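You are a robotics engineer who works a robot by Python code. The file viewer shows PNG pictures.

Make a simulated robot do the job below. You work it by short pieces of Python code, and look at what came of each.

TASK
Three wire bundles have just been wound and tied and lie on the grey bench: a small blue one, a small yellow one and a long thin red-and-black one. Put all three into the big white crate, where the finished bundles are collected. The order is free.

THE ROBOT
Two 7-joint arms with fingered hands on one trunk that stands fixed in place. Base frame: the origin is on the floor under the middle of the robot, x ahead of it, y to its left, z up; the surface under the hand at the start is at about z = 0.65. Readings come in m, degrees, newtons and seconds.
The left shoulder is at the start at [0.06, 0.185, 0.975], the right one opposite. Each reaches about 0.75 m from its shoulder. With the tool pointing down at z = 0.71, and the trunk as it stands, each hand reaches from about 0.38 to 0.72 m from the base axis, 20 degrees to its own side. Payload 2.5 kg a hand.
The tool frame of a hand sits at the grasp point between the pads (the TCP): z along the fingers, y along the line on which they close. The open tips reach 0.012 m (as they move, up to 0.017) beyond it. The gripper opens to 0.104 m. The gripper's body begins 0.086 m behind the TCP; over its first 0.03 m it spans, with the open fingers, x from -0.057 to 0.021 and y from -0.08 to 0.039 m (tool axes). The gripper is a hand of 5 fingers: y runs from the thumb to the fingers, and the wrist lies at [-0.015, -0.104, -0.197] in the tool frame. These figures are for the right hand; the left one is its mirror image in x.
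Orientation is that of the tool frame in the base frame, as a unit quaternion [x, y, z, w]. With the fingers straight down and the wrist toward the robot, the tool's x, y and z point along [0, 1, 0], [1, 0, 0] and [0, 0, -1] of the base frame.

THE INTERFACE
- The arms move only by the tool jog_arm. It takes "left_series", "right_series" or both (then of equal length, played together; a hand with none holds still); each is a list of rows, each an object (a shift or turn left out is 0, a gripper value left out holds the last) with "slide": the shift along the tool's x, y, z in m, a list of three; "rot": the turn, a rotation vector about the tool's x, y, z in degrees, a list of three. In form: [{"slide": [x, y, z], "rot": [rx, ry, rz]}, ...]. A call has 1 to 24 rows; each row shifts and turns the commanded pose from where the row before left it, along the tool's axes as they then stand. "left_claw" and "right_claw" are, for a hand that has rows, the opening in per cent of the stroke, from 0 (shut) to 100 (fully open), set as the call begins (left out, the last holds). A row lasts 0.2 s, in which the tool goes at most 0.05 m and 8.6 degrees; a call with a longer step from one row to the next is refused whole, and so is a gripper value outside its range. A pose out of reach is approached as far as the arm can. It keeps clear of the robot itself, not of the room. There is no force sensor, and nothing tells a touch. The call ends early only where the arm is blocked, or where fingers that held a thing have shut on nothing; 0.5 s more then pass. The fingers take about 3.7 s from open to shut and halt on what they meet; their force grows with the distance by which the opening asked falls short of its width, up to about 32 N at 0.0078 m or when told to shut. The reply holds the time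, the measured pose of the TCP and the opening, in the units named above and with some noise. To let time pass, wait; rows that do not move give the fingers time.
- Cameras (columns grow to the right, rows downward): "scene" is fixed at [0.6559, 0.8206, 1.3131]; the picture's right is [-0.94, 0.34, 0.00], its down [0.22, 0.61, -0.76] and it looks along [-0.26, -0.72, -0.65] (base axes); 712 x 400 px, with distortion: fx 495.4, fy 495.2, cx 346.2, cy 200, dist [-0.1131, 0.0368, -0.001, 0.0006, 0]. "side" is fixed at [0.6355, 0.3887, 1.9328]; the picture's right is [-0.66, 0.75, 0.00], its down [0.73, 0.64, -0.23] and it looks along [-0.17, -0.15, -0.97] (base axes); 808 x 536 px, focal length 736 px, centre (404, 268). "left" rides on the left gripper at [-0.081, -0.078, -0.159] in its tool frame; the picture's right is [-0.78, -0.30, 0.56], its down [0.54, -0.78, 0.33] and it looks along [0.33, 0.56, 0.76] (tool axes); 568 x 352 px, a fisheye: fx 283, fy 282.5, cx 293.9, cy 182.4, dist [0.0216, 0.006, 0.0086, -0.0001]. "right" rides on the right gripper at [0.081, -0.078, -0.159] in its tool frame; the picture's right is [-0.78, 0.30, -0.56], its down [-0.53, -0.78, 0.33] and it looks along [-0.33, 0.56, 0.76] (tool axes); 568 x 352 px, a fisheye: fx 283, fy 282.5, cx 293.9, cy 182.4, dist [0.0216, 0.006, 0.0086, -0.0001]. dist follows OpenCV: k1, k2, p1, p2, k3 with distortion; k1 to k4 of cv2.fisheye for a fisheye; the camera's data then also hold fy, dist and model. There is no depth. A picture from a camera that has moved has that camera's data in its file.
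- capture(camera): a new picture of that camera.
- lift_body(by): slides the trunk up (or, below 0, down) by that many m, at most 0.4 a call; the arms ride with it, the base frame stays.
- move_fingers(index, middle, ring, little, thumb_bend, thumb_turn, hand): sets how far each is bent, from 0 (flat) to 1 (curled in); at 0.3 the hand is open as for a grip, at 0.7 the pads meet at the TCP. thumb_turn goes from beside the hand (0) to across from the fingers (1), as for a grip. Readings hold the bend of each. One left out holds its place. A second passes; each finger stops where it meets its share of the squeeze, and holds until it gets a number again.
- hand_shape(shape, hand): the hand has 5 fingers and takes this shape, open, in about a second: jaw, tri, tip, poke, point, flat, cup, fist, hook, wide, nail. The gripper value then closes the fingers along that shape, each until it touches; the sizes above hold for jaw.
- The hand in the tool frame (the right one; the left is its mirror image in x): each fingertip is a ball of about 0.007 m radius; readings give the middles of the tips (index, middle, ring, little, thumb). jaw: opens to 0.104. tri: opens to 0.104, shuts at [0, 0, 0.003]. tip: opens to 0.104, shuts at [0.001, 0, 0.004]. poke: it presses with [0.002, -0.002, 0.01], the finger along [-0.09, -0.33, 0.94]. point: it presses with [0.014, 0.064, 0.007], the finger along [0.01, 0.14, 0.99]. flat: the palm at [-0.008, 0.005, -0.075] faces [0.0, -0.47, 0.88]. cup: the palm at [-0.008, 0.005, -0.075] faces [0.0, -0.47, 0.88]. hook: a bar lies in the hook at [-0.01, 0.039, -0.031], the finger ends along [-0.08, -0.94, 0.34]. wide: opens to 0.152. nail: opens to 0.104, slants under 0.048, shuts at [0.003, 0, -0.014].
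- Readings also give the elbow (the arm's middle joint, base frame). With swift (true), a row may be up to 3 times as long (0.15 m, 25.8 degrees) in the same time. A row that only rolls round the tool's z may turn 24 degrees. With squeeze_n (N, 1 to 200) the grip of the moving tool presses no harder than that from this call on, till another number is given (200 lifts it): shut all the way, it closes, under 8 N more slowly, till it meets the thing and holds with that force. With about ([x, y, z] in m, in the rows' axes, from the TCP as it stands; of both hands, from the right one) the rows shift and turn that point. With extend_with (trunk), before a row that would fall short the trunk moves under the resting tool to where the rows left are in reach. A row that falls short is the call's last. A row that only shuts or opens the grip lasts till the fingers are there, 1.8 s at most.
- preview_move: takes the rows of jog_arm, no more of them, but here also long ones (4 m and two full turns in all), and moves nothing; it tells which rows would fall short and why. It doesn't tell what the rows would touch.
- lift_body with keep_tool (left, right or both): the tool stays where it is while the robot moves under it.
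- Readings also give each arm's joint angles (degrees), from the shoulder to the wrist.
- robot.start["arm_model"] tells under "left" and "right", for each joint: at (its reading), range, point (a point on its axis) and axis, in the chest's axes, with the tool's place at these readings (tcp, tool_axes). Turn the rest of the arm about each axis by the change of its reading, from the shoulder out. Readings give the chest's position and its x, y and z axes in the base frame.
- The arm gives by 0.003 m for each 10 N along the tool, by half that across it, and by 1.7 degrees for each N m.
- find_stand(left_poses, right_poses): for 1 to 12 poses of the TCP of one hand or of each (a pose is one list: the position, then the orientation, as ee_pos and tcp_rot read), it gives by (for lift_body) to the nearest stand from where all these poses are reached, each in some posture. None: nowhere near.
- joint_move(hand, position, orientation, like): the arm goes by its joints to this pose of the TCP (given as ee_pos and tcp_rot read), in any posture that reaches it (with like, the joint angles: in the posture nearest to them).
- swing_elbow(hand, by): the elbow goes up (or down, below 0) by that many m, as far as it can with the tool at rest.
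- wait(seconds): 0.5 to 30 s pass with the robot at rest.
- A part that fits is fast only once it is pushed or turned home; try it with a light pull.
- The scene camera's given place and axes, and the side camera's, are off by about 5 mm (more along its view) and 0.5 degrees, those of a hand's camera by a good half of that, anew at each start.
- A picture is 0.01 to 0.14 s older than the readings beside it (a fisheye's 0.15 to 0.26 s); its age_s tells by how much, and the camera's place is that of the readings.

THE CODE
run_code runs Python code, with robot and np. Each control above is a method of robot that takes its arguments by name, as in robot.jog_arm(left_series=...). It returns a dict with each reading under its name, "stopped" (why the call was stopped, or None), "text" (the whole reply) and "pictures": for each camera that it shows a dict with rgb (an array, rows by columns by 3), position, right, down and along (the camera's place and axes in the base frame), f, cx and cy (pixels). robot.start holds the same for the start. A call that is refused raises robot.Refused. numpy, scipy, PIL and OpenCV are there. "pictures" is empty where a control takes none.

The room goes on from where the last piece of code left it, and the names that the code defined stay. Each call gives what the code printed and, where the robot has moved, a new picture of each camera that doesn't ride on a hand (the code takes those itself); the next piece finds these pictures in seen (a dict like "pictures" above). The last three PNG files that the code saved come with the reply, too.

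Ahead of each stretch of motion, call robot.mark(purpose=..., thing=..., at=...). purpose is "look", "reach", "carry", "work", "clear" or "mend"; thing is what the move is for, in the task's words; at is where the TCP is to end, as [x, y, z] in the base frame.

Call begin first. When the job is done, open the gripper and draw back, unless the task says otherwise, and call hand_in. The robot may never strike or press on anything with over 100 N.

Request:
begin()

```text
The code runs in /workdir/runs/start0.
time: 0.0
left_ee_pos: [0.3049, 0.454, 0.8785]
left_tcp_rot: [0.707, 0.707, -0.001, 0.0]
left_gripper_width: 0.1037
left_shape: jaw
left_bend: [0.3, 0.3, 0.3, 0.3, 0.3, 0.97]
left_fingertips: [[-0.0066, 0.0575, 0.0029], [0.0107, 0.0595, 0.0037], [0.0279, 0.0601, 0.0002], [0.0437, 0.0569, -0.0193], [0.0003, -0.0594, 0.0022]]
left_joint angles: [-12.2, 63.8, 65.2, 111.7, 78.5, -107.7, -2.6]
left_elbow: [0.0448, 0.4346, 0.8754]
right_ee_pos: [0.5276, 0.024, 0.8798]
right_tcp_rot: [0.707, 0.707, 0.0, 0.0]
right_gripper_width: 0.1037
right_shape: jaw
right_bend: [0.3, 0.3, 0.3, 0.3, 0.3, 0.97]
right_fingertips: [[0.0058, 0.0583, 0.0033], [-0.0098, 0.0588, 0.0045], [-0.0275, 0.059, -0.0003], [-0.043, 0.0571, -0.0195], [-0.0001, -0.059, 0.002]]
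right_joint angles: [85.4, 7.7, -60.8, 82.7, 45.2, -101.4, 59.2]
right_elbow: [0.3303, -0.2046, 0.9617]
trunk travel left (down, up): [-0.53, 0.32]
chest position: [0.0022, 0.0026, 0.9746]
chest axes: [[1.0, -0.0002, -0.0031], [0.0002, 1.0, -0.0023], [0.0031, 0.0023, 1.0]]
at 0 s; pictures: scene, side
```

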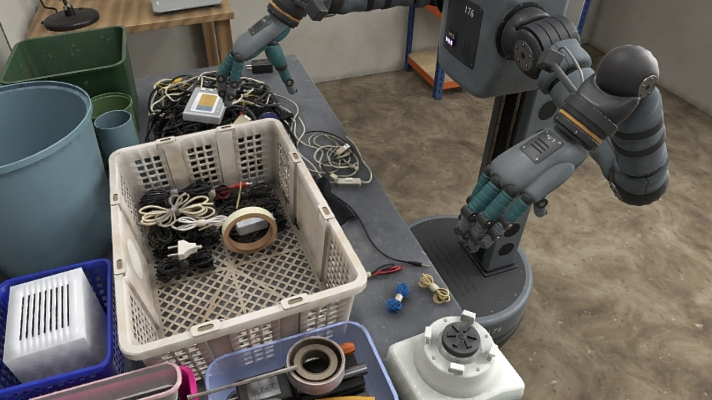

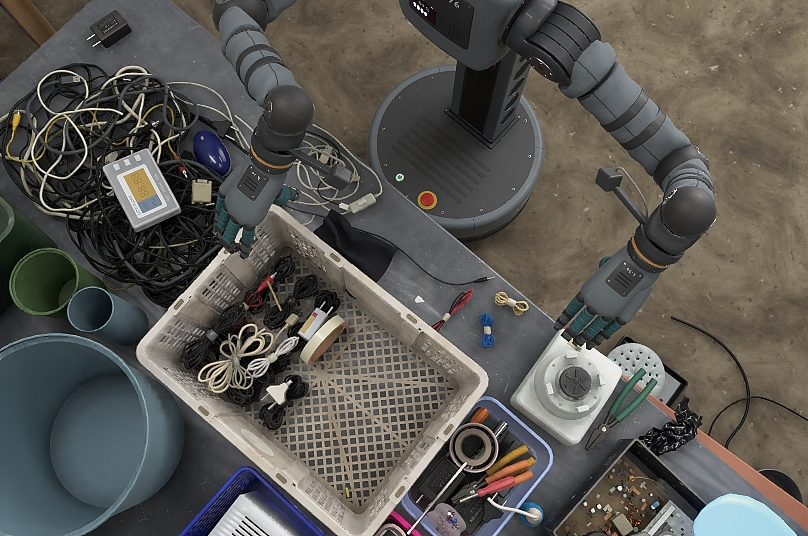

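```python
import cv2, json
from PIL import Image
print(robot.start.keys())
print(robot.start['arm_model'])
P={}
for c in ['scene','side','left','right']:
    r=robot.capture(camera=c)
    P[c]=r['pictures'][c]
    print(c,{k:v for k,v in P[c].items() if k!='rgb'})
def crop(p,x0,y0,x1,y1,s,name):
    im=Image.fromarray(p['rgb'][y0:y1,x0:x1]).resize(((x1-x0)*s,(y1-y0)*s),Image.BICUBIC); im.save(name)
crop(P['side'],400,250,580,400,6,'a.png')
crop(P['scene'],340,230,500,350,7,'b.png')
crop(P['left'],0,0,568,352,2,'c.png')
```

```text
dict_keys(['stopped', 'text', 'time', 'left_ee_pos', 'left_tcp_rot', 'left_gripper_width', 'left_shape', 'left_bend', 'left_fingertips', 'left_joint angles', 'left_elbow', 'right_ee_pos', 'right_tcp_rot', 'right_gripper_width', 'right_shape', 'right_bend', 'right_fingertips', 'right_joint angles', 'right_elbow', 'trunk travel left (down, up)', 'chest position', 'chest axes', 'pictures', 'arm_model'])
{'left': {'at': [-12.2, 63.77, 65.17, 111.66, 78.48, -107.67, -2.58], 'range': [[-66.0, 170.0], [-23.0, 147.0], [-147.0, 147.0], [2.0, 144.0], [-164.0, 164.0], [-115.0, 115.0], [-172.0, 172.0]], 'point': [[0.057, 0.1226, 0.0004], [0.057, 0.1828, 0.0006], [0.0495, 0.2555, -0.0343], [0.0437, 0.4332, -0.1014], [0.0931, 0.4561, -0.0374], [0.1925, 0.4631, 0.1045], [0.2258, 0.4632, 0.0608]], 'axis': [[0.0, -1.0, -0.0023], [0.9781, 0.0005, -0.2083], [0.0921, -0.898, 0.4303], [0.8092, -0.1843, -0.5579], [-0.5733, -0.0399, -0.8184], [0.0356, -0.9991, 0.0237], [-0.6059, -0.0027, 0.7955]], 'slides': [False, False, False, False, False, False, False], 'tcp': [0.2979, 0.4487, -0.0922], 'tool_axes': [[0.0002, 1.0, 0.0036], [1.0, -0.0003, 0.0051], [0.0051, 0.0036, -1.0]]}, 'right': {'at': [85.36, 7.7, -60.83, 82.67, 45.21, -101.44, 59.16], 'range': [[-66.0, 170.0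], [-23.0, 147.0], [-147.0, 147.0], [2.0, 144.0], [-164.0, 164.0], [-115.0, 115.0], [-172.0, 172.0]], 'point': [[0.057, -0.127, -0.0001], [0.057, -0.1872, -0.0003], [0.137, -0.198, -0.0065], [0.3268, -0.2061, -0.0116], [0.3688, -0.1424, 0.0236], [0.4173, 0.0033, 0.1042], [0.4506, 0.0035, 0.0605]], 'axis': [[0.0, -1.0, -0.0023], [-0.0778, 0.0023, -0.997], [0.988, -0.1338, -0.0774], [0.0028, -0.4851, 0.8745], [0.2794, 0.84, 0.4651], [0.6834, -0.5142, 0.5183], [0.6057, 0.0029, -0.7957]], 'slides': [False, False, False, False, False, False, False], 'tcp': [0.5227, 0.019, -0.0924], 'tool_axes': [[-0.0003, 1.0, 0.0035], [1.0, 0.0003, 0.0048], [0.0048, 0.0035, -1.0]]}}
scene {'position': array([0.6559, 0.8206, 1.3131]), 'right': array([-0.9422,  0.3351,  0.    ]), 'down': array([ 0.2165,  0.6088, -0.7632]), 'along': array([-0.2558, -0.7191, -0.6461]), 'f': 495.4, 'cx': 346.2, 'cy': 200.0, 'fy': 495.2, 'dist': array([-0.1131,  0.0368, -0.001 ,  0.0006,  0.    ]), 'model': 'radial', 'age_s': 0.086}
side {'position': array([0.6355, 0.3887, 1.9328]), 'right': array([-0.6612,  0.7502,  0.    ]), 'down': array([ 0.7297,  0.6431, -0.2323]), 'along': array([-0.1743, -0.1536, -0.9726]), 'f': 736.3, 'cx': 404.0, 'cy': 268.0, 'age_s': 0.101}
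left {'position': array([0.2254, 0.3712, 1.0383]), 'right': array([-0.2971, -0.7763, -0.556 ]), 'down': array([-0.7763,  0.5354, -0.3327]), 'along': array([ 0.5559,  0.3327, -0.7618]), 'f': 283.0, 'cx': 293.9, 'cy': 182.4, 'fy': 282.5, 'dist': array([ 0.0216,  0.006 ,  0.0086, -0.0001]), 'model': 'fisheye', 'age_s': 0.189}
right {'position': array([0.4497, 0.1038, 1.04  ]), 'right': array([ 0.2967, -0.7756,  0.5572]), 'down': array([-0.777 , -0.5352, -0.3313]), 'along': array([ 0.5552, -0.3347, -0.7614]), 'f': 283.0, 'cx': 293.9, 'cy': 182.4, 'fy': 282.5, 'dist': array([ 0.0216,  0.006 ,  0.0086, -0.0001]), 'model': 'fisheye', 'age_s': 0.199}
at 0 s; pictures: a.png, b.png, c.png
```

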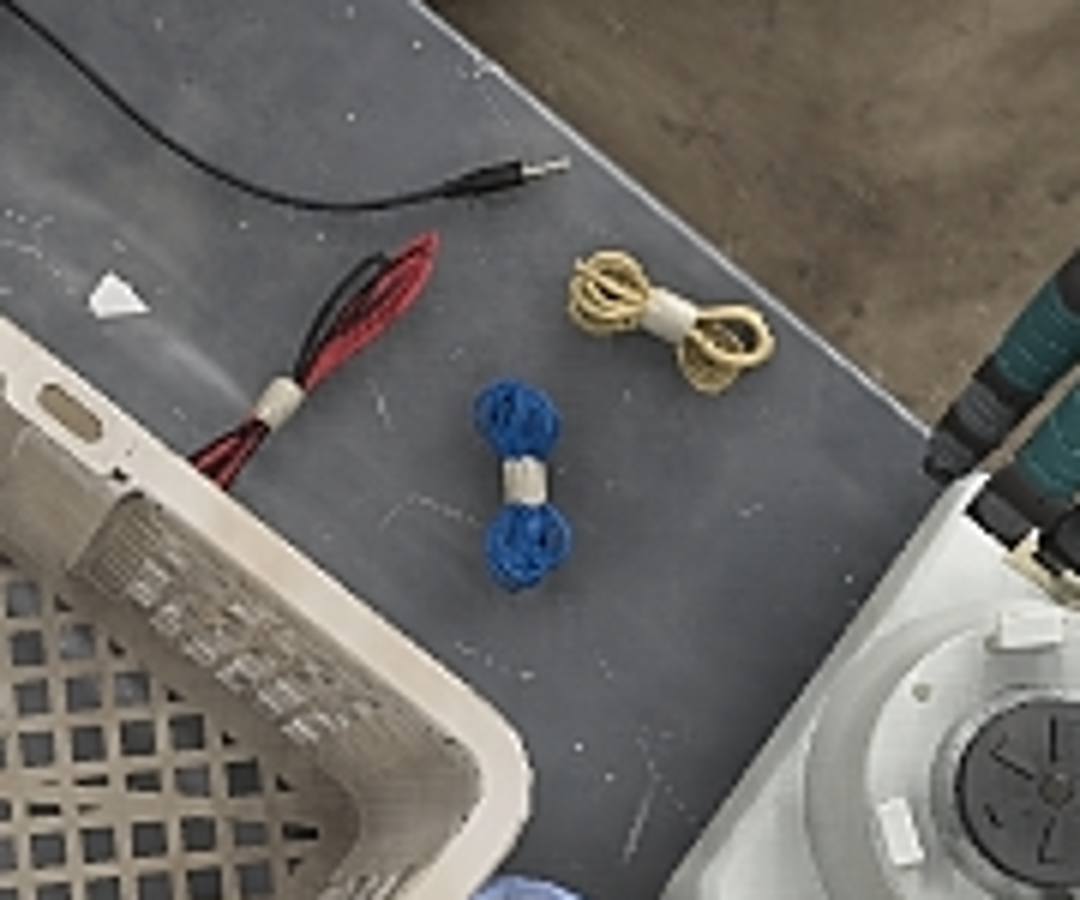

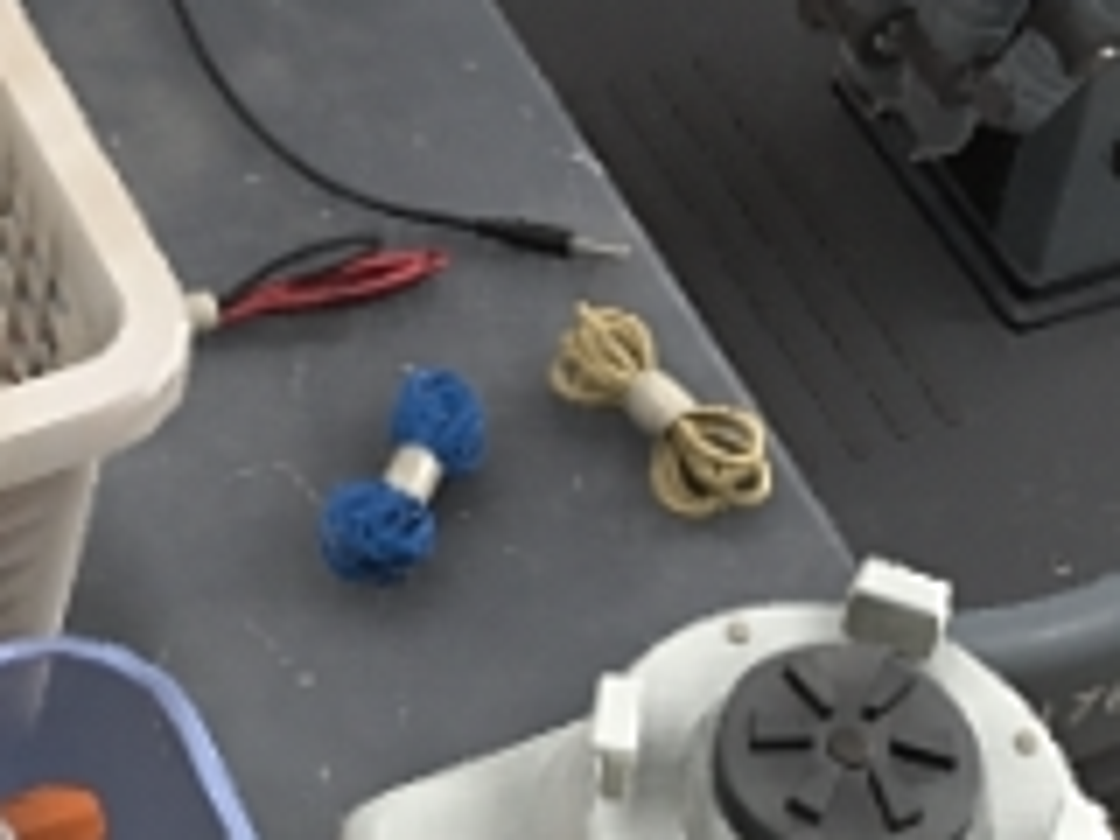

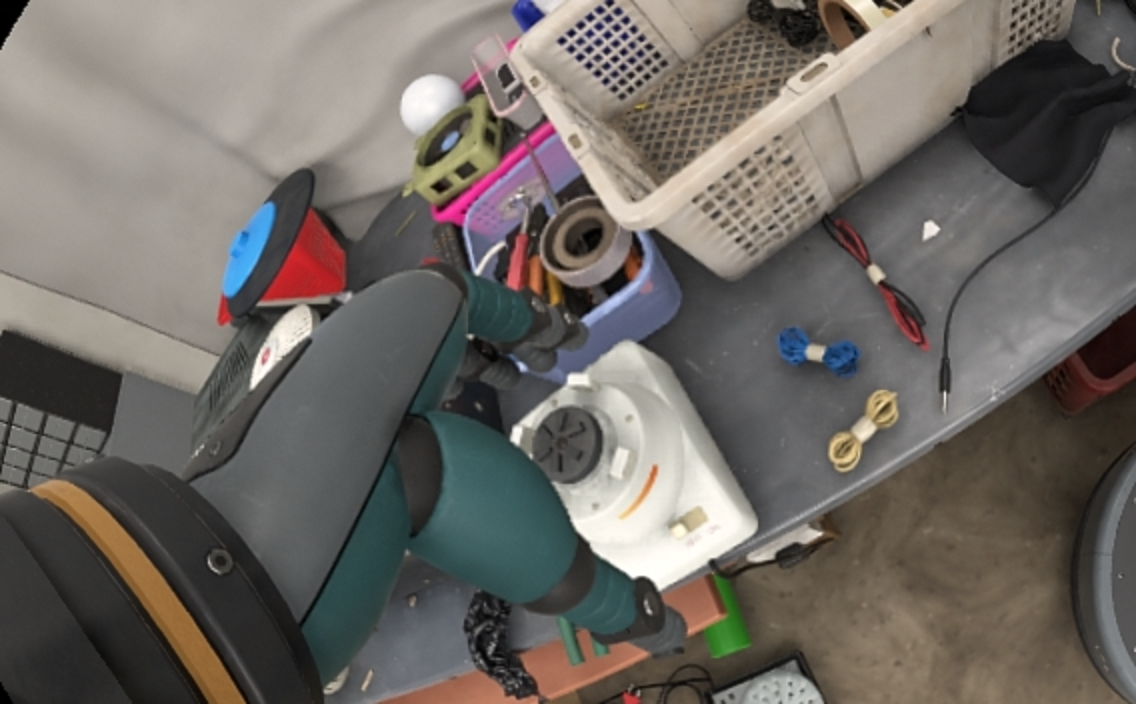

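```python
from scipy.spatial.transform import Rotation as Rot
def Kof(p): return np.array([[p['f'],0,p['cx']],[0,p.get('fy',p['f']),p['cy']],[0,0,1.]])
def Rof(p): return np.array([p['right'],p['down'],p['along']]).T
def ray(p,u,v):
    pt=np.array([[[u,v]]],float); K=Kof(p)
    if p.get('model')=='fisheye': n=cv2.fisheye.undistortPoints(pt,K,np.array(p['dist'],float))[0,0]
    elif p.get('model')=='radial': n=cv2.undistortPoints(pt,K,np.array(p['dist'],float))[0,0]
    else: n=np.array([(u-p['cx'])/p['f'],(v-p['cy'])/p['f']])
    d=Rof(p)@np.array([n[0],n[1],1.]); return np.array(p['position']),d/np.linalg.norm(d)
def proj(p,X):
    X=np.atleast_2d(np.array(X,float)); c=(X-p['position'])@Rof(p); K=Kof(p)
    if p.get('model')=='fisheye': return cv2.fisheye.projectPoints(c[:,None,:],np.zeros(3),np.zeros(3),K,np.array(p['dist'],float))[0][:,0]
    return cv2.projectPoints(c[:,None,:],np.zeros(3),np.zeros(3),K,np.array(p.get('dist',np.zeros(5)),float))[0][:,0]
def onz(p,u,v,z):
    o,d=ray(p,u,v); return o+d*(z-o[2])/d[2]
def tri(*obs):
    A=np.zeros((3,3));b=np.zeros(3);rs=[]
    for p,u,v in obs:
        o,d=ray(p,u,v);M=np.eye(3)-np.outer(d,d);A+=M;b+=M@o;rs.append((o,M))
    X=np.linalg.solve(A,b); return X.round(4),[round(float(np.linalg.norm(M@(X-o))),4) for o,M in rs]
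np.set_printoptions(precision=4,suppress=True)
sd=lambda x,y:(P['side'],400+x/6-.5,250+y/6-.5)
sc=lambda x,y:(P['scene'],340+x/7-.5,230+y/7-.5)
lf=lambda x,y:(P['left'],x/2-.5,y/2-.5)
feats={'blue':[(525,480),(413,473),(816,353)],'yel':[(668,315),(655,400),(863,429)],'redtie':[(278,402),(197,311),(876,273)],'redtip':[(436,236),(447,260),(926,348)],'jack':[(568,163),(628,250),(944,411)]}
for k,(a,b,c) in feats.items():
    print(k,tri(sd(*a),sc(*b),lf(*c)),tri(sd(*a),sc(*b)),tri(sc(*b),lf(*c)))
    print('   ',onz(*sd(*a),.66),onz(*sc(*b),.66),onz(*lf(*c),.66))
crop(P['left'],360,80,520,260,6,'a.png')
crop(P['right'],0,0,568,352,2,'b.png')
crop(P['side'],100,150,660,536,2,'c.png')
```

```text
blue (array([0.3974, 0.3668, 0.6657]), [0.003, 0.0056, 0.003]) (array([0.4004, 0.3682, 0.6727]), [0.0037, 0.0037]) (array([0.3985, 0.365 , 0.6635]), [0.0041, 0.0041])
    [0.3944 0.369  0.66  ] [0.3992 0.3587 0.66  ] [0.3971 0.368  0.66  ]
yel (array([0.3327, 0.3665, 0.6657]), [0.0034, 0.0063, 0.0033]) (array([0.3365, 0.368 , 0.6727]), [0.0043, 0.0043]) (array([0.3335, 0.3644, 0.6631]), [0.0046, 0.0046])
    [0.3293 0.3692 0.66  ] [0.3346 0.3583 0.66  ] [0.3311 0.3677 0.66  ]
redtie (array([0.426 , 0.2976, 0.6605]), [0.0031, 0.0045, 0.0022]) (array([0.4286, 0.3002, 0.6675]), [0.0029, 0.0029]) (array([0.4271, 0.295 , 0.6577]), [0.0028, 0.0028])
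    [0.4245 0.3003 0.66  ] [0.4289 0.2938 0.66  ] [0.4237 0.2978 0.66  ]
redtip (array([0.358 , 0.3003, 0.6573]), [0.0034, 0.0052, 0.0022]) (array([0.3606, 0.3021, 0.6628]), [0.0039, 0.0039]) (array([0.3592, 0.2977, 0.6539]), [0.0033, 0.0033])
    [0.3562 0.303  0.66  ] [0.3633 0.2993 0.66  ] [0.3548 0.3015 0.66  ]
jack (array([0.3147, 0.315 , 0.6593]), [0.0032, 0.0051, 0.0028]) (array([0.3184, 0.3173, 0.6663]), [0.0034, 0.0034]) (array([0.3149, 0.3121, 0.6562]), [0.0035, 0.0035])
    [0.3136 0.318  0.66  ] [0.3187 0.3118 0.66  ] [0.3116 0.3155 0.66  ]
at 0 s; pictures: a.png, b.png, c.png
```

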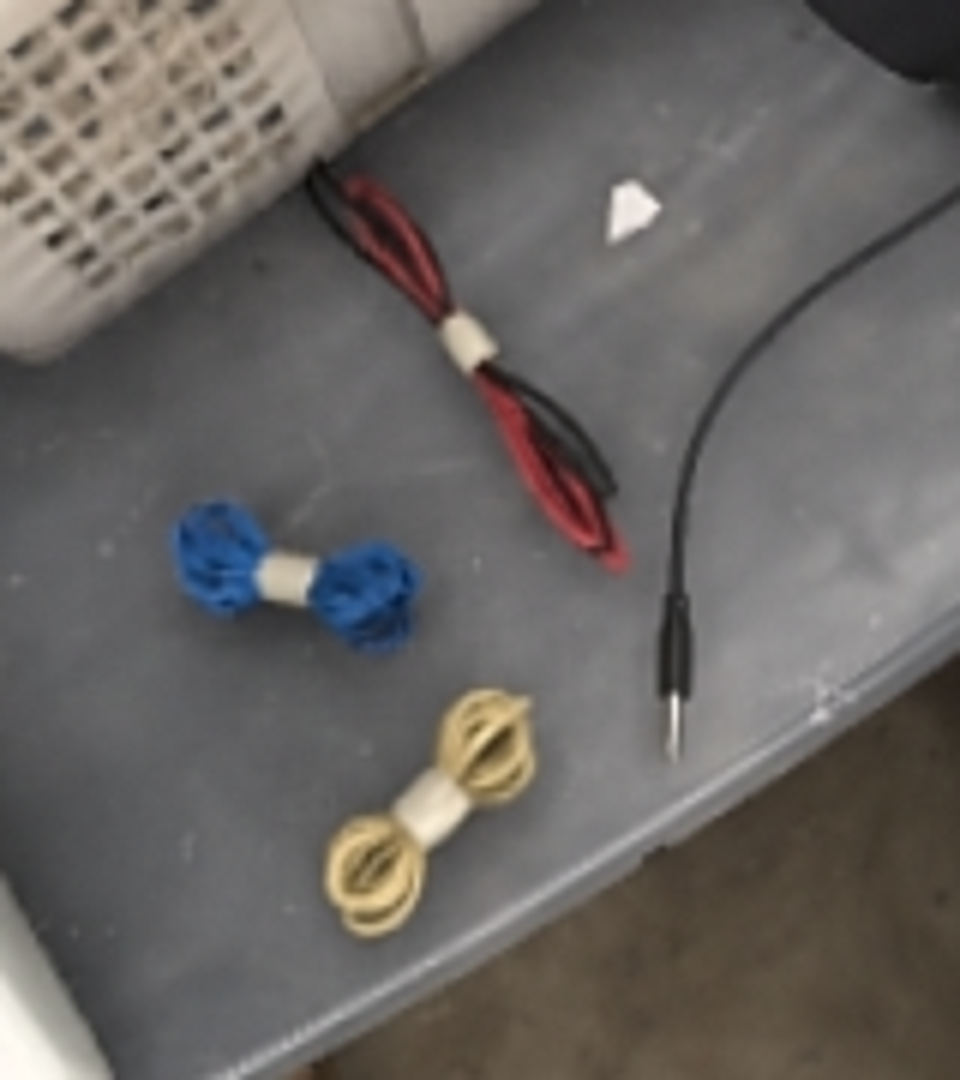

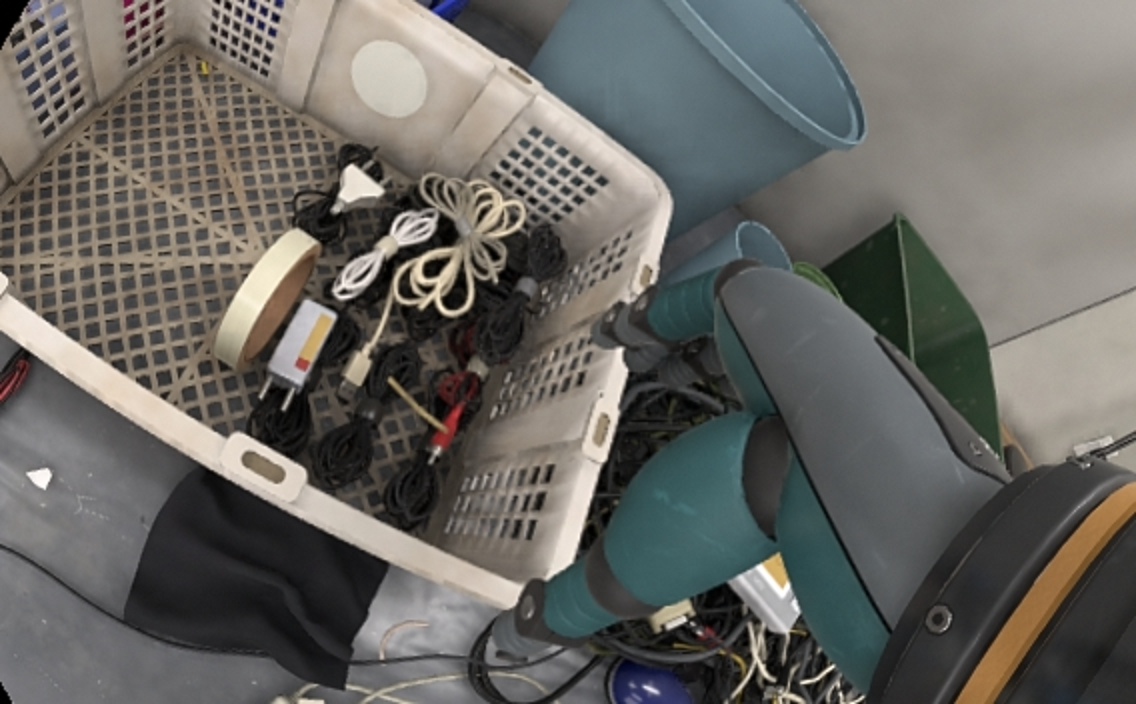

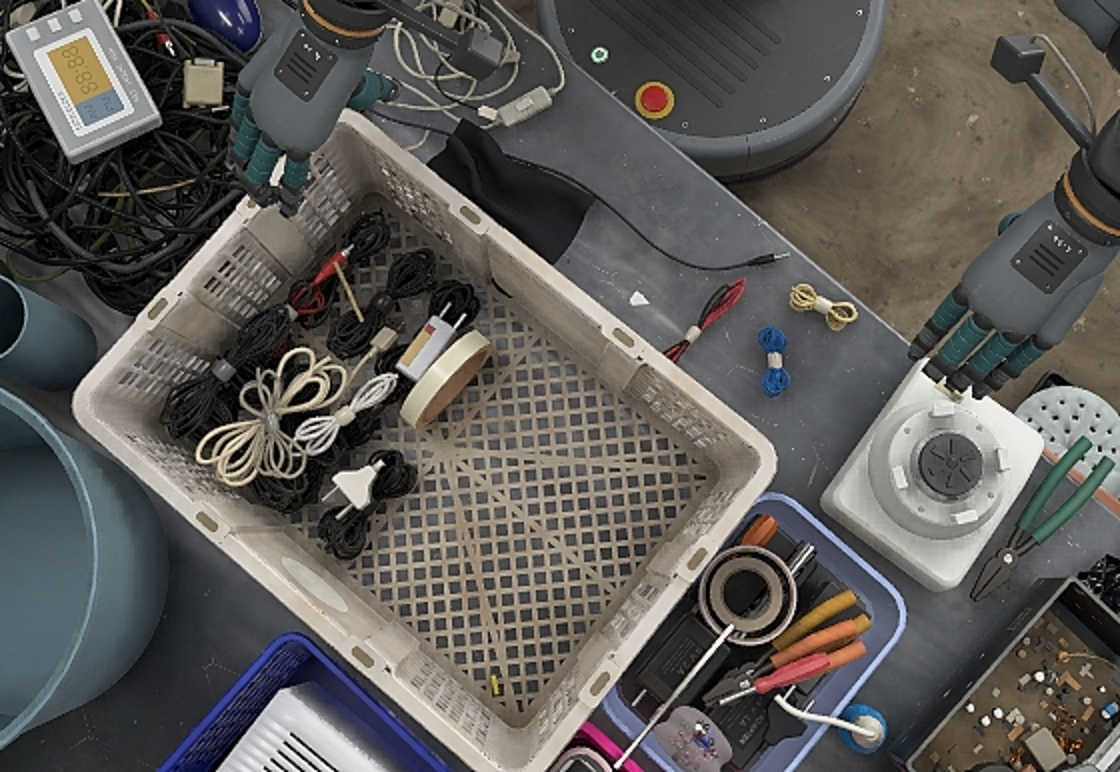

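```python
s2=lambda x,y:(P['side'],100+x/2-.5,150+y/2-.5)
rt=lambda x,y:(P['right'],x/2-.5,y/2-.5)
l6=lambda x,y:(P['left'],360+x/6-.5,80+y/6-.5)
S=lambda x,y:(P['scene'],x,y)
print('slot near-left',tri(s2(623,338),lf(813,72),S(326,211)))
print('slot near-right',tri(s2(470,215),rt(264,466),S(296,157)))
print('slot left 1',tri(s2(697,559),lf(577,142),S(294,301)))
print('slot left 2',tri(s2(599,683),lf(535,84),S(180,329)))
print('chip',tri(sd(115,297),l6(632,210),rt(38,478)))
for n,a in dict(nl=(777,462),nr=(345,108),fr=(72,405),fl=(510,790)).items(): print(n,onz(*s2(*a),0.80))
for a in [(0,315),(240,500),(500,715),(530,780)]: print('rim outer',onz(*sd(*a),.80))
print('blender centre',tri(s2(950,463),lf(567,444),sc(848,745)))
print('blender lug',tri(sd(1030,628),lf(620,461),sc(900,585)))
print('blender lug2',tri(sd(900,830),lf(579,380),sc(617,700)))
for a in [(822,500),(925,358),(1044,440),(940,590)]: print('blender corner',onz(*s2(*a),.68),onz(*s2(*a),.72))
for a in [(632,342),(757,528)]: print('bl base',onz(*lf(*a),.655),onz(*lf(*a),.68),onz(*lf(*a),.70))
for nm,pts,pl in [('blue',[(515,380),(525,590),(475,418),(562,418),(486,545),(570,545)],[(422,598),(172,548)]),('yel',[(572,280),(765,360)],[(505,692),(355,930)]),('red',[(436,236),(278,402),(205,475)],[(620,570),(468,342),(315,165)])]:
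    print(nm,[onz(*sd(*a),.66) for a in pts],[onz(*l6(*a),.66) for a in pl])
print('crate bottom',onz(*l6(40,362),.652),onz(*l6(540,0),.652))
print('edge',onz(*l6(220,1078),.652),onz(*l6(958,600),.652))
crop(P['scene'],300,150,712,400,3,'a.png')
crop(P['side'],500,120,740,400,4,'b.png')
```

```text
slot near-left (array([0.4881, 0.2691, 0.7999]), [0.0032, 0.0027, 0.0053])
slot near-right (array([0.4942, 0.1152, 0.8042]), [0.0019, 0.0032, 0.0051])
slot left 1 (array([0.5792, 0.4211, 0.7975]), [0.0049, 0.0027, 0.0067])
slot left 2 (array([0.7087, 0.4254, 0.797 ]), [0.0176, 0.0096, 0.0243])
chip (array([0.4303, 0.2436, 0.6565]), [0.0015, 0.0016, 0.0012])
nl [0.4802 0.4227 0.8   ]
nr [ 0.4931 -0.021   0.8   ]
fr [ 0.8056 -0.0124  0.8   ]
fl [0.7896 0.4287 0.8   ]
rim outer [0.4782 0.2407 0.8   ]
rim outer [0.4736 0.3193 0.8   ]
rim outer [0.4716 0.4052 0.8   ]
rim outer [0.4792 0.4215 0.8   ]
blender centre (array([0.3873, 0.5234, 0.7649]), [0.0032, 0.002, 0.0044])
blender lug (array([0.3585, 0.4936, 0.7646]), [0.0033, 0.0017, 0.0047])
blender lug2 (array([0.4226, 0.5002, 0.7654]), [0.0039, 0.0025, 0.0056])
blender corner [0.463  0.4749 0.68  ] [0.4685 0.4721 0.72  ]
blender corner [0.3118 0.4648 0.68  ] [0.3221 0.4624 0.72  ]
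blender corner [0.3    0.5841 0.68  ] [0.3107 0.5778 0.72  ]
blender corner [0.4552 0.5948 0.68  ] [0.4609 0.5882 0.72  ]
bl base [0.4999 0.4928 0.655 ] [0.482  0.4849 0.68  ] [0.4677 0.4785 0.7   ]
bl base [0.3093 0.4641 0.655 ] [0.3039 0.458  0.68  ] [0.2995 0.4532 0.7   ]
blue [array([0.3738, 0.348 , 0.66  ]), array([0.419 , 0.3896, 0.66  ]), array([0.3901, 0.3464, 0.66  ]), array([0.3733, 0.3655, 0.66  ]), array([0.4165, 0.3727, 0.66  ]), array([0.4004, 0.391 , 0.66  ])] [array([0.3743, 0.3437, 0.66  ]), array([0.4212, 0.3881, 0.66  ])]
yel [array([0.3399, 0.3414, 0.66  ]), array([0.3209, 0.399 , 0.66  ])] [array([0.3443, 0.3395, 0.66  ]), array([0.3157, 0.3956, 0.66  ])]
red [array([0.3562, 0.303 , 0.66  ]), array([0.4245, 0.3003, 0.66  ]), array([0.4548, 0.2984, 0.66  ])] [array([0.3534, 0.3019, 0.66  ]), array([0.4231, 0.2982, 0.66  ]), array([0.4919, 0.2998, 0.66  ])]
crate bottom [0.4953 0.3919 0.652 ] [0.5003 0.2177 0.652 ]
edge [0.3031 0.439  0.652 ] [0.3052 0.2398 0.652 ]
at 0 s; pictures: a.png, b.png
```

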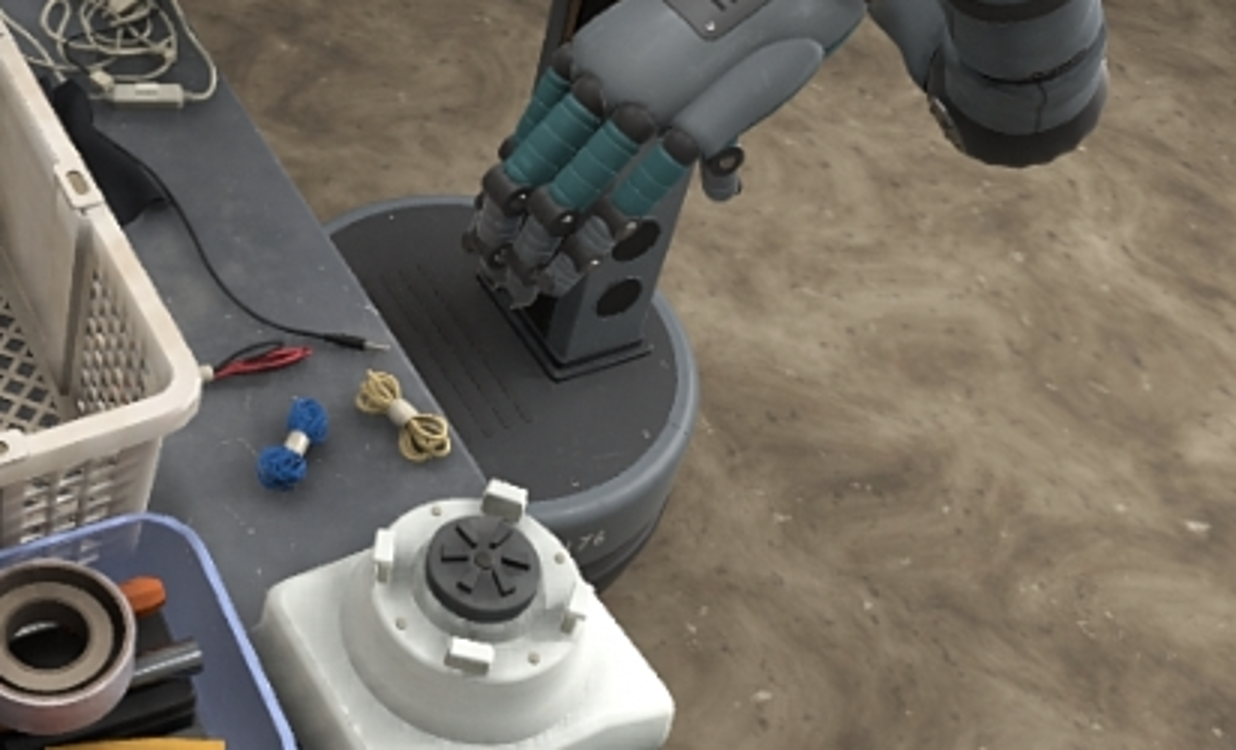

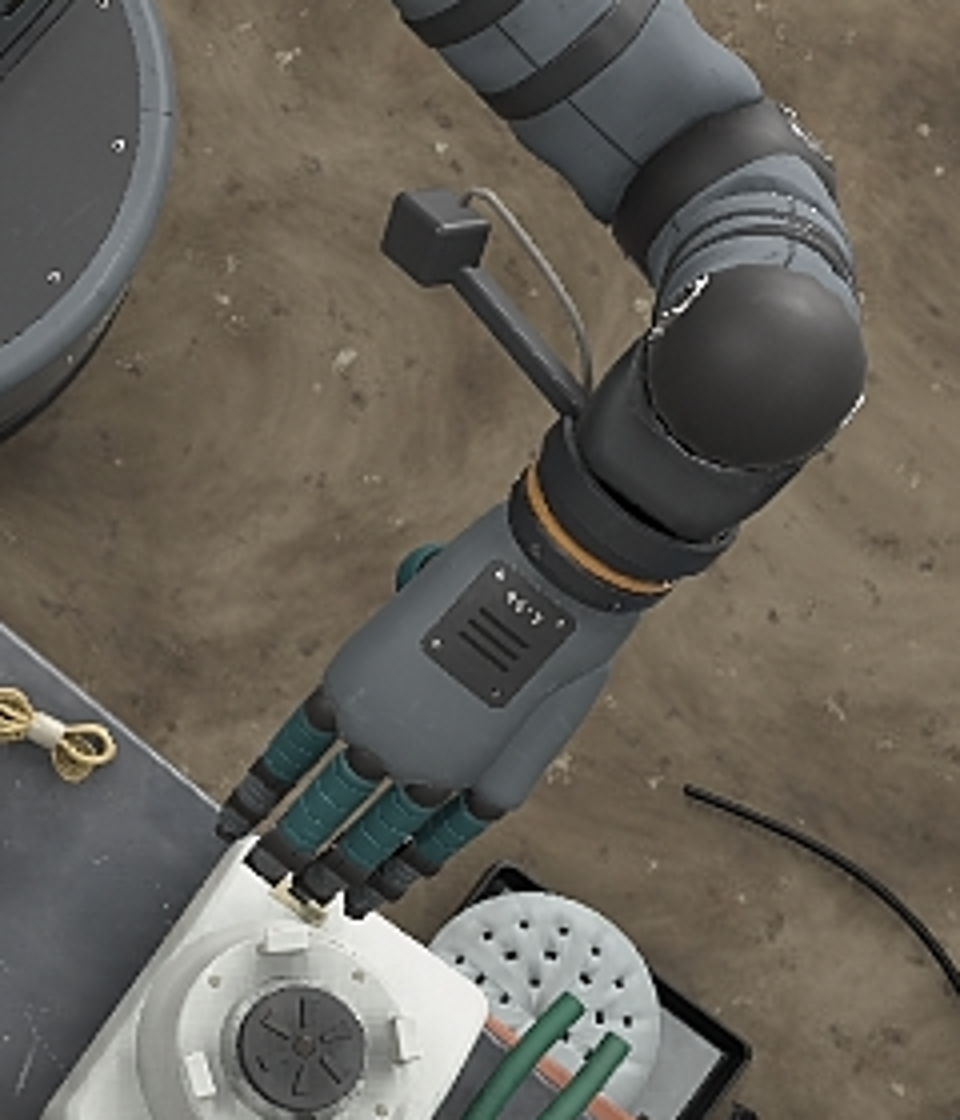

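```python
from scipy.spatial.transform import Slerp
from scipy.interpolate import PchipInterpolator
R0=Rot.from_matrix(np.array([[0,1,0],[1,0,0],[0,0,-1.]]).T)
def ori(yaw,tiltx=0,tilty=0):
    # yaw about base z; then tilts about the tool's own x / y
    return Rot.from_euler('z',yaw,degrees=True)*R0*Rot.from_rotvec([tiltx,tilty,0],degrees=True)
cmd=dict(p=np.array(robot.start['left_ee_pos']),R=Rot.from_quat(robot.start['left_tcp_rot']),a=np.zeros(3))
def to_rows(poses,p=None,R=None):
    p=cmd['p'] if p is None else p; R=cmd['R'] if R is None else R; rows=[]
    for q,Q in poses:
        rows.append(dict(slide=[float(v) for v in R.inv().apply(q-p)],rot=[float(v) for v in (R.inv()*Q).as_rotvec(degrees=True)])); p,R=q,Q
    return rows
def plan(wps,step=0.035,rstep=7.0,start=None,nmin=2):
    # wps: [x,y,z,yaw,tx,ty]; smooth, non-overshooting path with eased ends
    W=np.array([np.r_[cmd['p'],cmd['a']] if start is None else start]+[list(w)+[0]*(6-len(w)) for w in wps],float)
    cost=lambda D:np.maximum(np.linalg.norm(D[:,:3],axis=1)/step,np.linalg.norm(D[:,3:],axis=1)/rstep)
    t=np.r_[0,np.cumsum(cost(np.diff(W,axis=0)))]
    f=PchipInterpolator(t,W); tt=np.linspace(0,t[-1],600); D=f(tt)
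    s=np.r_[0,np.cumsum(cost(np.diff(D,axis=0)))]
    n=nmin
    while True:
        w=np.ones(n); w[0]=.5; w[-1]=.4
        if n>3: w[-2]=.75
        if w.sum()>=s[-1]: break
        n+=1
    return f(np.interp(np.cumsum(w)/w.sum()*s[-1],s,tt))
def poses_of(Q): return [(q[:3],ori(*q[3:])) for q in Q]
def show(r):
    for k in ['stopped','time','left_ee_pos','left_tcp_rot','left_gripper_width','left_bend','left_fingertips','left_joint angles','left_elbow','chest position']: print(k,r.get(k))
def go(wps,step=0.035,rstep=7.0,nmin=2,**kw):
    global last
    Q=plan(wps,step,rstep,nmin=nmin); ps=poses_of(Q)
    r=robot.jog_arm(left_series=to_rows(ps),**kw); last=r
    cmd.update(p=ps[-1][0],R=ps[-1][1],a=Q[-1][3:])
    print(len(Q),'rows; err',np.array(r['left_ee_pos'])-cmd['p'],(cmd['R'].inv()*Rot.from_quat(r['left_tcp_rot'])).as_rotvec(degrees=True)); show(r)
    return r
Q=plan([[.331,.368,.73,22]]); print(Q)
print(robot.preview_move(left_series=to_rows(poses_of(Q))))
seq=np.array([[.331,.368,.73,22,0,0],[.331,.368,.67,22,0,0],[.38,.35,.86,10,0,0],[.62,.32,.86,0,0,0],[.64,.32,.68,0,0,0],[.62,.32,.86,0,0,0],[.40,.368,.86,-30,0,0],[.396,.368,.67,-46,0,0],[.40,.368,.86,-30,0,0],[.62,.28,.86,0,0,0],[.62,.28,.68,0,0,0],[.62,.28,.86,0,0,0],[.40,.3,.86,-70,0,0],[.42,.3,.66,-90,0,10],[.38,.3,.86,-90,0,10],[.6,.3,.86,-40,0,0],[.6,.3,.68,-30,0,0]])
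print(robot.preview_move(left_series=to_rows(poses_of(seq))))
print(ori(-90,0,10).as_matrix())
```

```text
[[ 0.3072  0.4464  0.8654  1.9469  0.      0.    ]
 [ 0.3118  0.4312  0.8391  5.8407  0.      0.    ]
 [ 0.3164  0.4159  0.8128  9.7345  0.      0.    ]
 [ 0.3211  0.4007  0.7865 13.6283  0.      0.    ]
 [ 0.3257  0.3855  0.7602 17.5221  0.      0.    ]
 [ 0.3292  0.3741  0.7405 20.4425  0.      0.    ]
 [ 0.331   0.368   0.73   22.      0.      0.    ]]
{'stopped': None, 'text': 'every row is in reach\nleft fingertips at the last pose, as now bent (base frame): [[0.385, 0.382, 0.728], [0.379, 0.398, 0.727], [0.374, 0.414, 0.731], [0.365, 0.427, 0.75], [0.274, 0.344, 0.729]]', 'every row is in reach': '', 'left fingertips at the last pose, as now bent (base frame)': [[0.385, 0.382, 0.728], [0.379, 0.398, 0.727], [0.374, 0.414, 0.731], [0.365, 0.427, 0.75], [0.274, 0.344, 0.729]], 'pictures': {}}
{'stopped': None, 'text': 'every row is in reach\nleft fingertips at the last pose, as now bent (base frame): [[0.645, 0.264, 0.679], [0.654, 0.278, 0.678], [0.664, 0.292, 0.682], [0.668, 0.307, 0.701], [0.547, 0.328, 0.68]]', 'every row is in reach': '', 'left fingertips at the last pose, as now bent (base frame)': [[0.645, 0.264, 0.679], [0.654, 0.278, 0.678], [0.664, 0.292, 0.682], [0.668, 0.307, 0.701], [0.547, 0.328, 0.68]], 'pictures': {}}
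[[ 0.9848  0.      0.1736]
 [ 0.     -1.      0.    ]
 [ 0.1736  0.     -0.9848]]
at 0 s; pictures: scene, side
```

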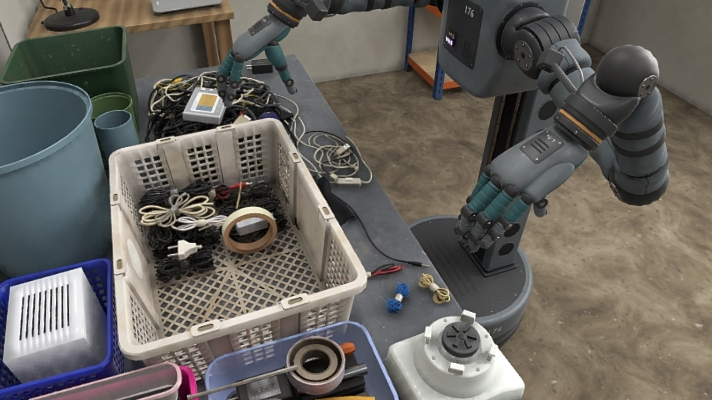

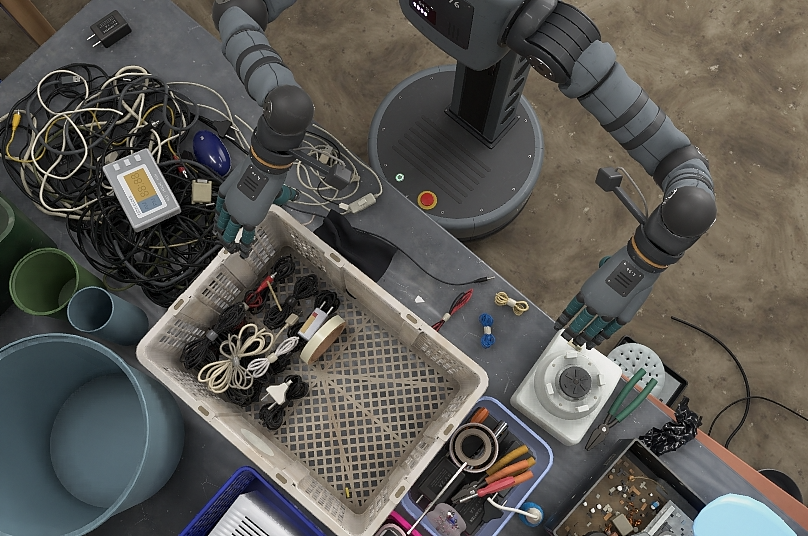

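```python
robot.mark(purpose='reach',thing='small yellow wire bundle',at=[.331,.367,.67])
r=robot.hand_shape(shape='tri',hand='left'); show(r)
r=go([[.322,.385,.80,14],[.331,.367,.725,22]],left_claw=48)
L1=robot.capture(camera='left'); show(L1); L1=L1['pictures']['left']
crop(L1,0,0,568,352,2,'a.png')
```

```text
stopped None
time 0.9
left_ee_pos [0.3045, 0.4544, 0.8788]
left_tcp_rot [0.707, 0.707, -0.001, 0.0]
left_gripper_width 0.102
left_bend [0.31, 0.3, 0.92, 0.92, 0.3, 0.97]
left_fingertips [[-0.0079, 0.0579, 0.0023], [0.0081, 0.0594, 0.0036], [0.0252, -0.0075, -0.0498], [0.0357, -0.009, -0.0557], [0.0003, -0.0594, 0.0022]]
left_joint angles [-12.2, 63.8, 65.2, 111.5, 78.5, -107.8, -2.6]
left_elbow [0.0448, 0.4346, 0.8754]
chest position [0.0022, 0.0026, 0.9746]
7 rows; err [-0.0021 -0.001   0.0017] [ 0.095  -0.0641 -0.0159]
stopped None
time 3.4
left_ee_pos [0.3289, 0.366, 0.7267]
left_tcp_rot [0.559, 0.829, -0.001, 0.0]
left_gripper_width 0.049
left_bend [0.51, 0.51, 0.95, 0.96, 0.51, 1.0]
left_fingertips [[-0.0087, 0.0317, 0.0034], [0.009, 0.0318, 0.0037], [0.0252, -0.007, -0.0552], [0.0361, -0.007, -0.0617], [0.0004, -0.0328, 0.0029]]
left_joint angles [-26.8, 48.9, 36.1, 136.9, 41.8, -87.2, 35.7]
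left_elbow [-0.0033, 0.3995, 0.8163]
chest position [0.0025, 0.002, 0.9759]
stopped None
time None
left_ee_pos None
left_tcp_rot None
left_gripper_width None
left_bend None
left_fingertips None
left_joint angles None
left_elbow None
chest position None
at 3 s; pictures: scene, side, a.png
```

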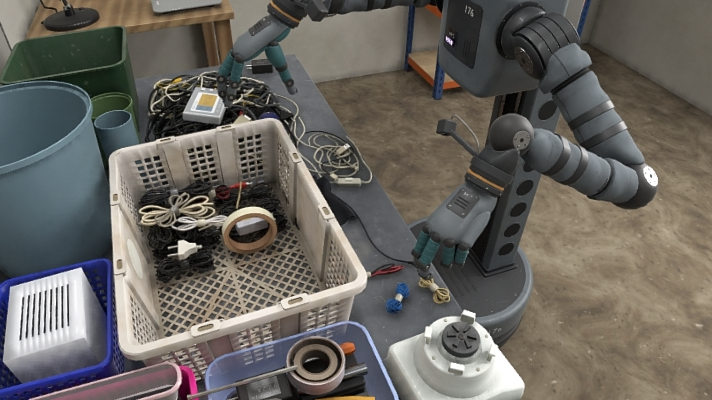

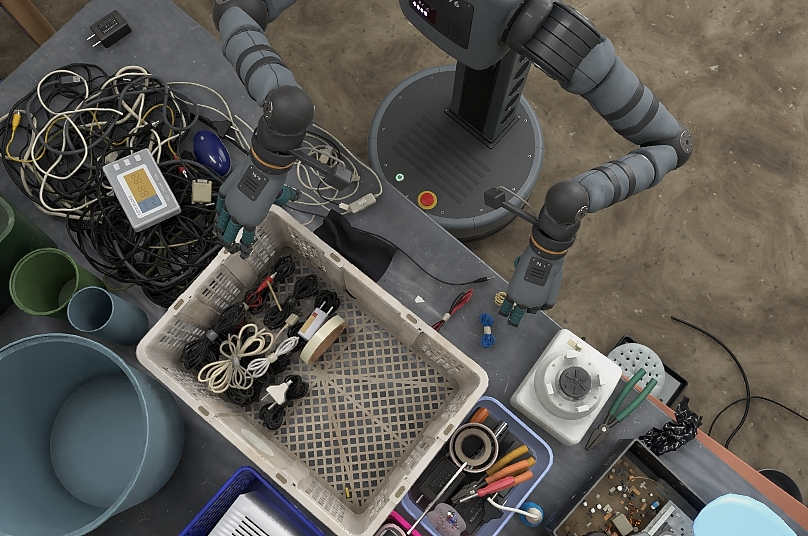

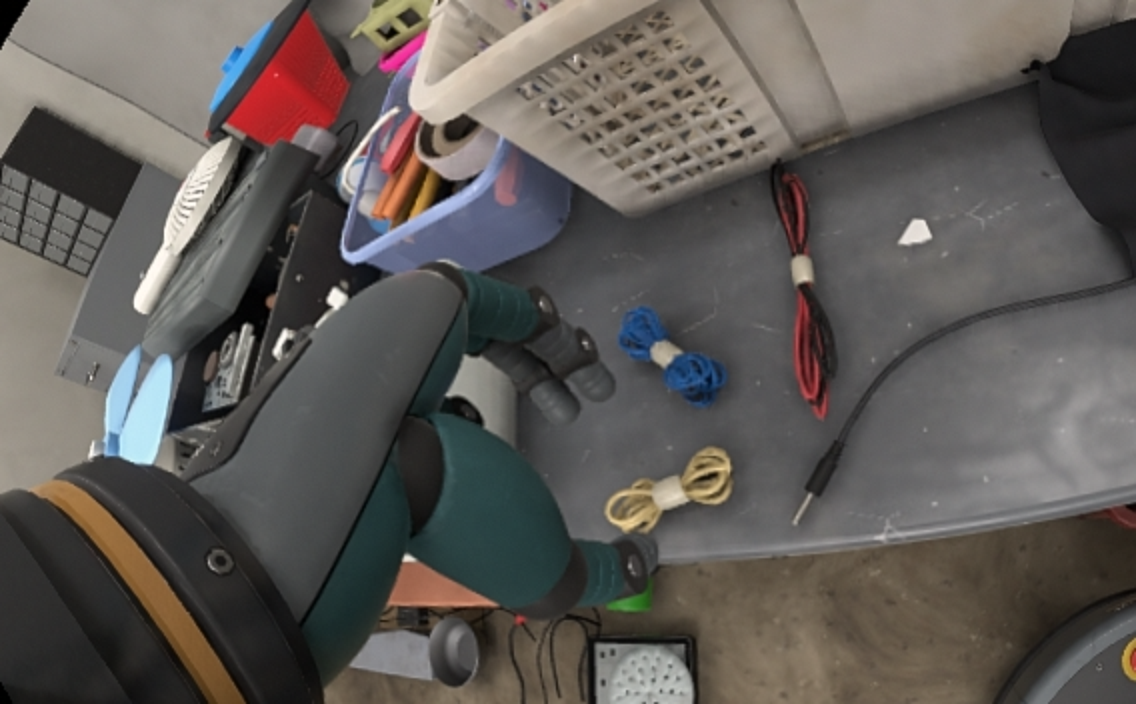

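```python
print({k:v for k,v in L1.items() if k!='rgb'})
m1=lambda x,y:(L1,x/2-.5,y/2-.5)
f1={'blue':(665,353),'yel':(669,492),'redtie':(802,270),'redtip':(822,417),'jack':(795,524),'chip':(916,233),'edgemark':(888,530)}
f0={'blue':(287,578),'yel':(433,806),'redtie':(468,342),'redtip':(620,570),'jack':(672,757),'chip':(632,210),'edgemark':(824,700)}
for k in f1: print(k,tri(m1(*f1[k]),l6(*f0[k])), tri(m1(*f1[k]),l6(*f0[k]),sd(*feats[k][0]),sc(*feats[k][1])) if k in feats else '')
def tipsb(r): return np.array(r['left_ee_pos'])+Rot.from_quat(r['left_tcp_rot']).apply(r['left_fingertips'])
def cropm(p,x0,y0,x1,y1,s,name,pts):
    im=np.array(Image.fromarray(p['rgb'][y0:y1,x0:x1]).resize(((x1-x0)*s,(y1-y0)*s),Image.BICUBIC))
    for u,v in proj(p,pts): cv2.circle(im,(int((u+.5-x0)*s),int((v+.5-y0)*s)),4,(255,0,255),-1)
    Image.fromarray(im).save(name)
cropm(L1,250,130,440,310,6,'a.png',tipsb(last))
cropm(seen['scene'],370,200,500,330,7,'b.png',tipsb(last))
cropm(seen['side'],460,250,590,370,7,'c.png',tipsb(last))
```

```text
{'position': array([0.2865, 0.2611, 0.8858]), 'right': array([ 0.0166, -0.8316, -0.5551]), 'down': array([-0.9214,  0.2029, -0.3315]), 'along': array([ 0.3882,  0.517 , -0.7629]), 'f': 283.0, 'cx': 293.9, 'cy': 182.4, 'fy': 282.5, 'dist': array([ 0.0216,  0.006 ,  0.0086, -0.0001]), 'model': 'fisheye', 'age_s': 0.171}
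blue (array([0.3963, 0.3681, 0.6634]), [0.0004, 0.0004]) (array([0.3971, 0.3669, 0.6654]), [0.0013, 0.0023, 0.0027, 0.006])
yel (array([0.3294, 0.3669, 0.666 ]), [0.0002, 0.0002]) (array([0.3318, 0.3664, 0.6651]), [0.0023, 0.0024, 0.0031, 0.007])
redtie (array([0.424 , 0.2979, 0.6586]), [0.0001, 0.0001]) (array([0.4254, 0.2976, 0.659 ]), [0.0014, 0.0017, 0.0029, 0.0052])
redtip (array([0.356 , 0.3003, 0.6516]), [0.0002, 0.0002]) (array([0.3567, 0.2998, 0.6548]), [0.0018, 0.0018, 0.0033, 0.0062])
jack (array([0.3119, 0.3152, 0.6554]), [0.0001, 0.0001]) (array([0.3135, 0.3147, 0.6577]), [0.002, 0.0022, 0.0032, 0.006])
chip (array([0.4295, 0.2422, 0.6558]), [0.0001, 0.0001]) 
edgemark (array([0.3051, 0.2782, 0.649 ]), [0.0003, 0.0003])
at 3 s; pictures: a.png, b.png, c.png
```

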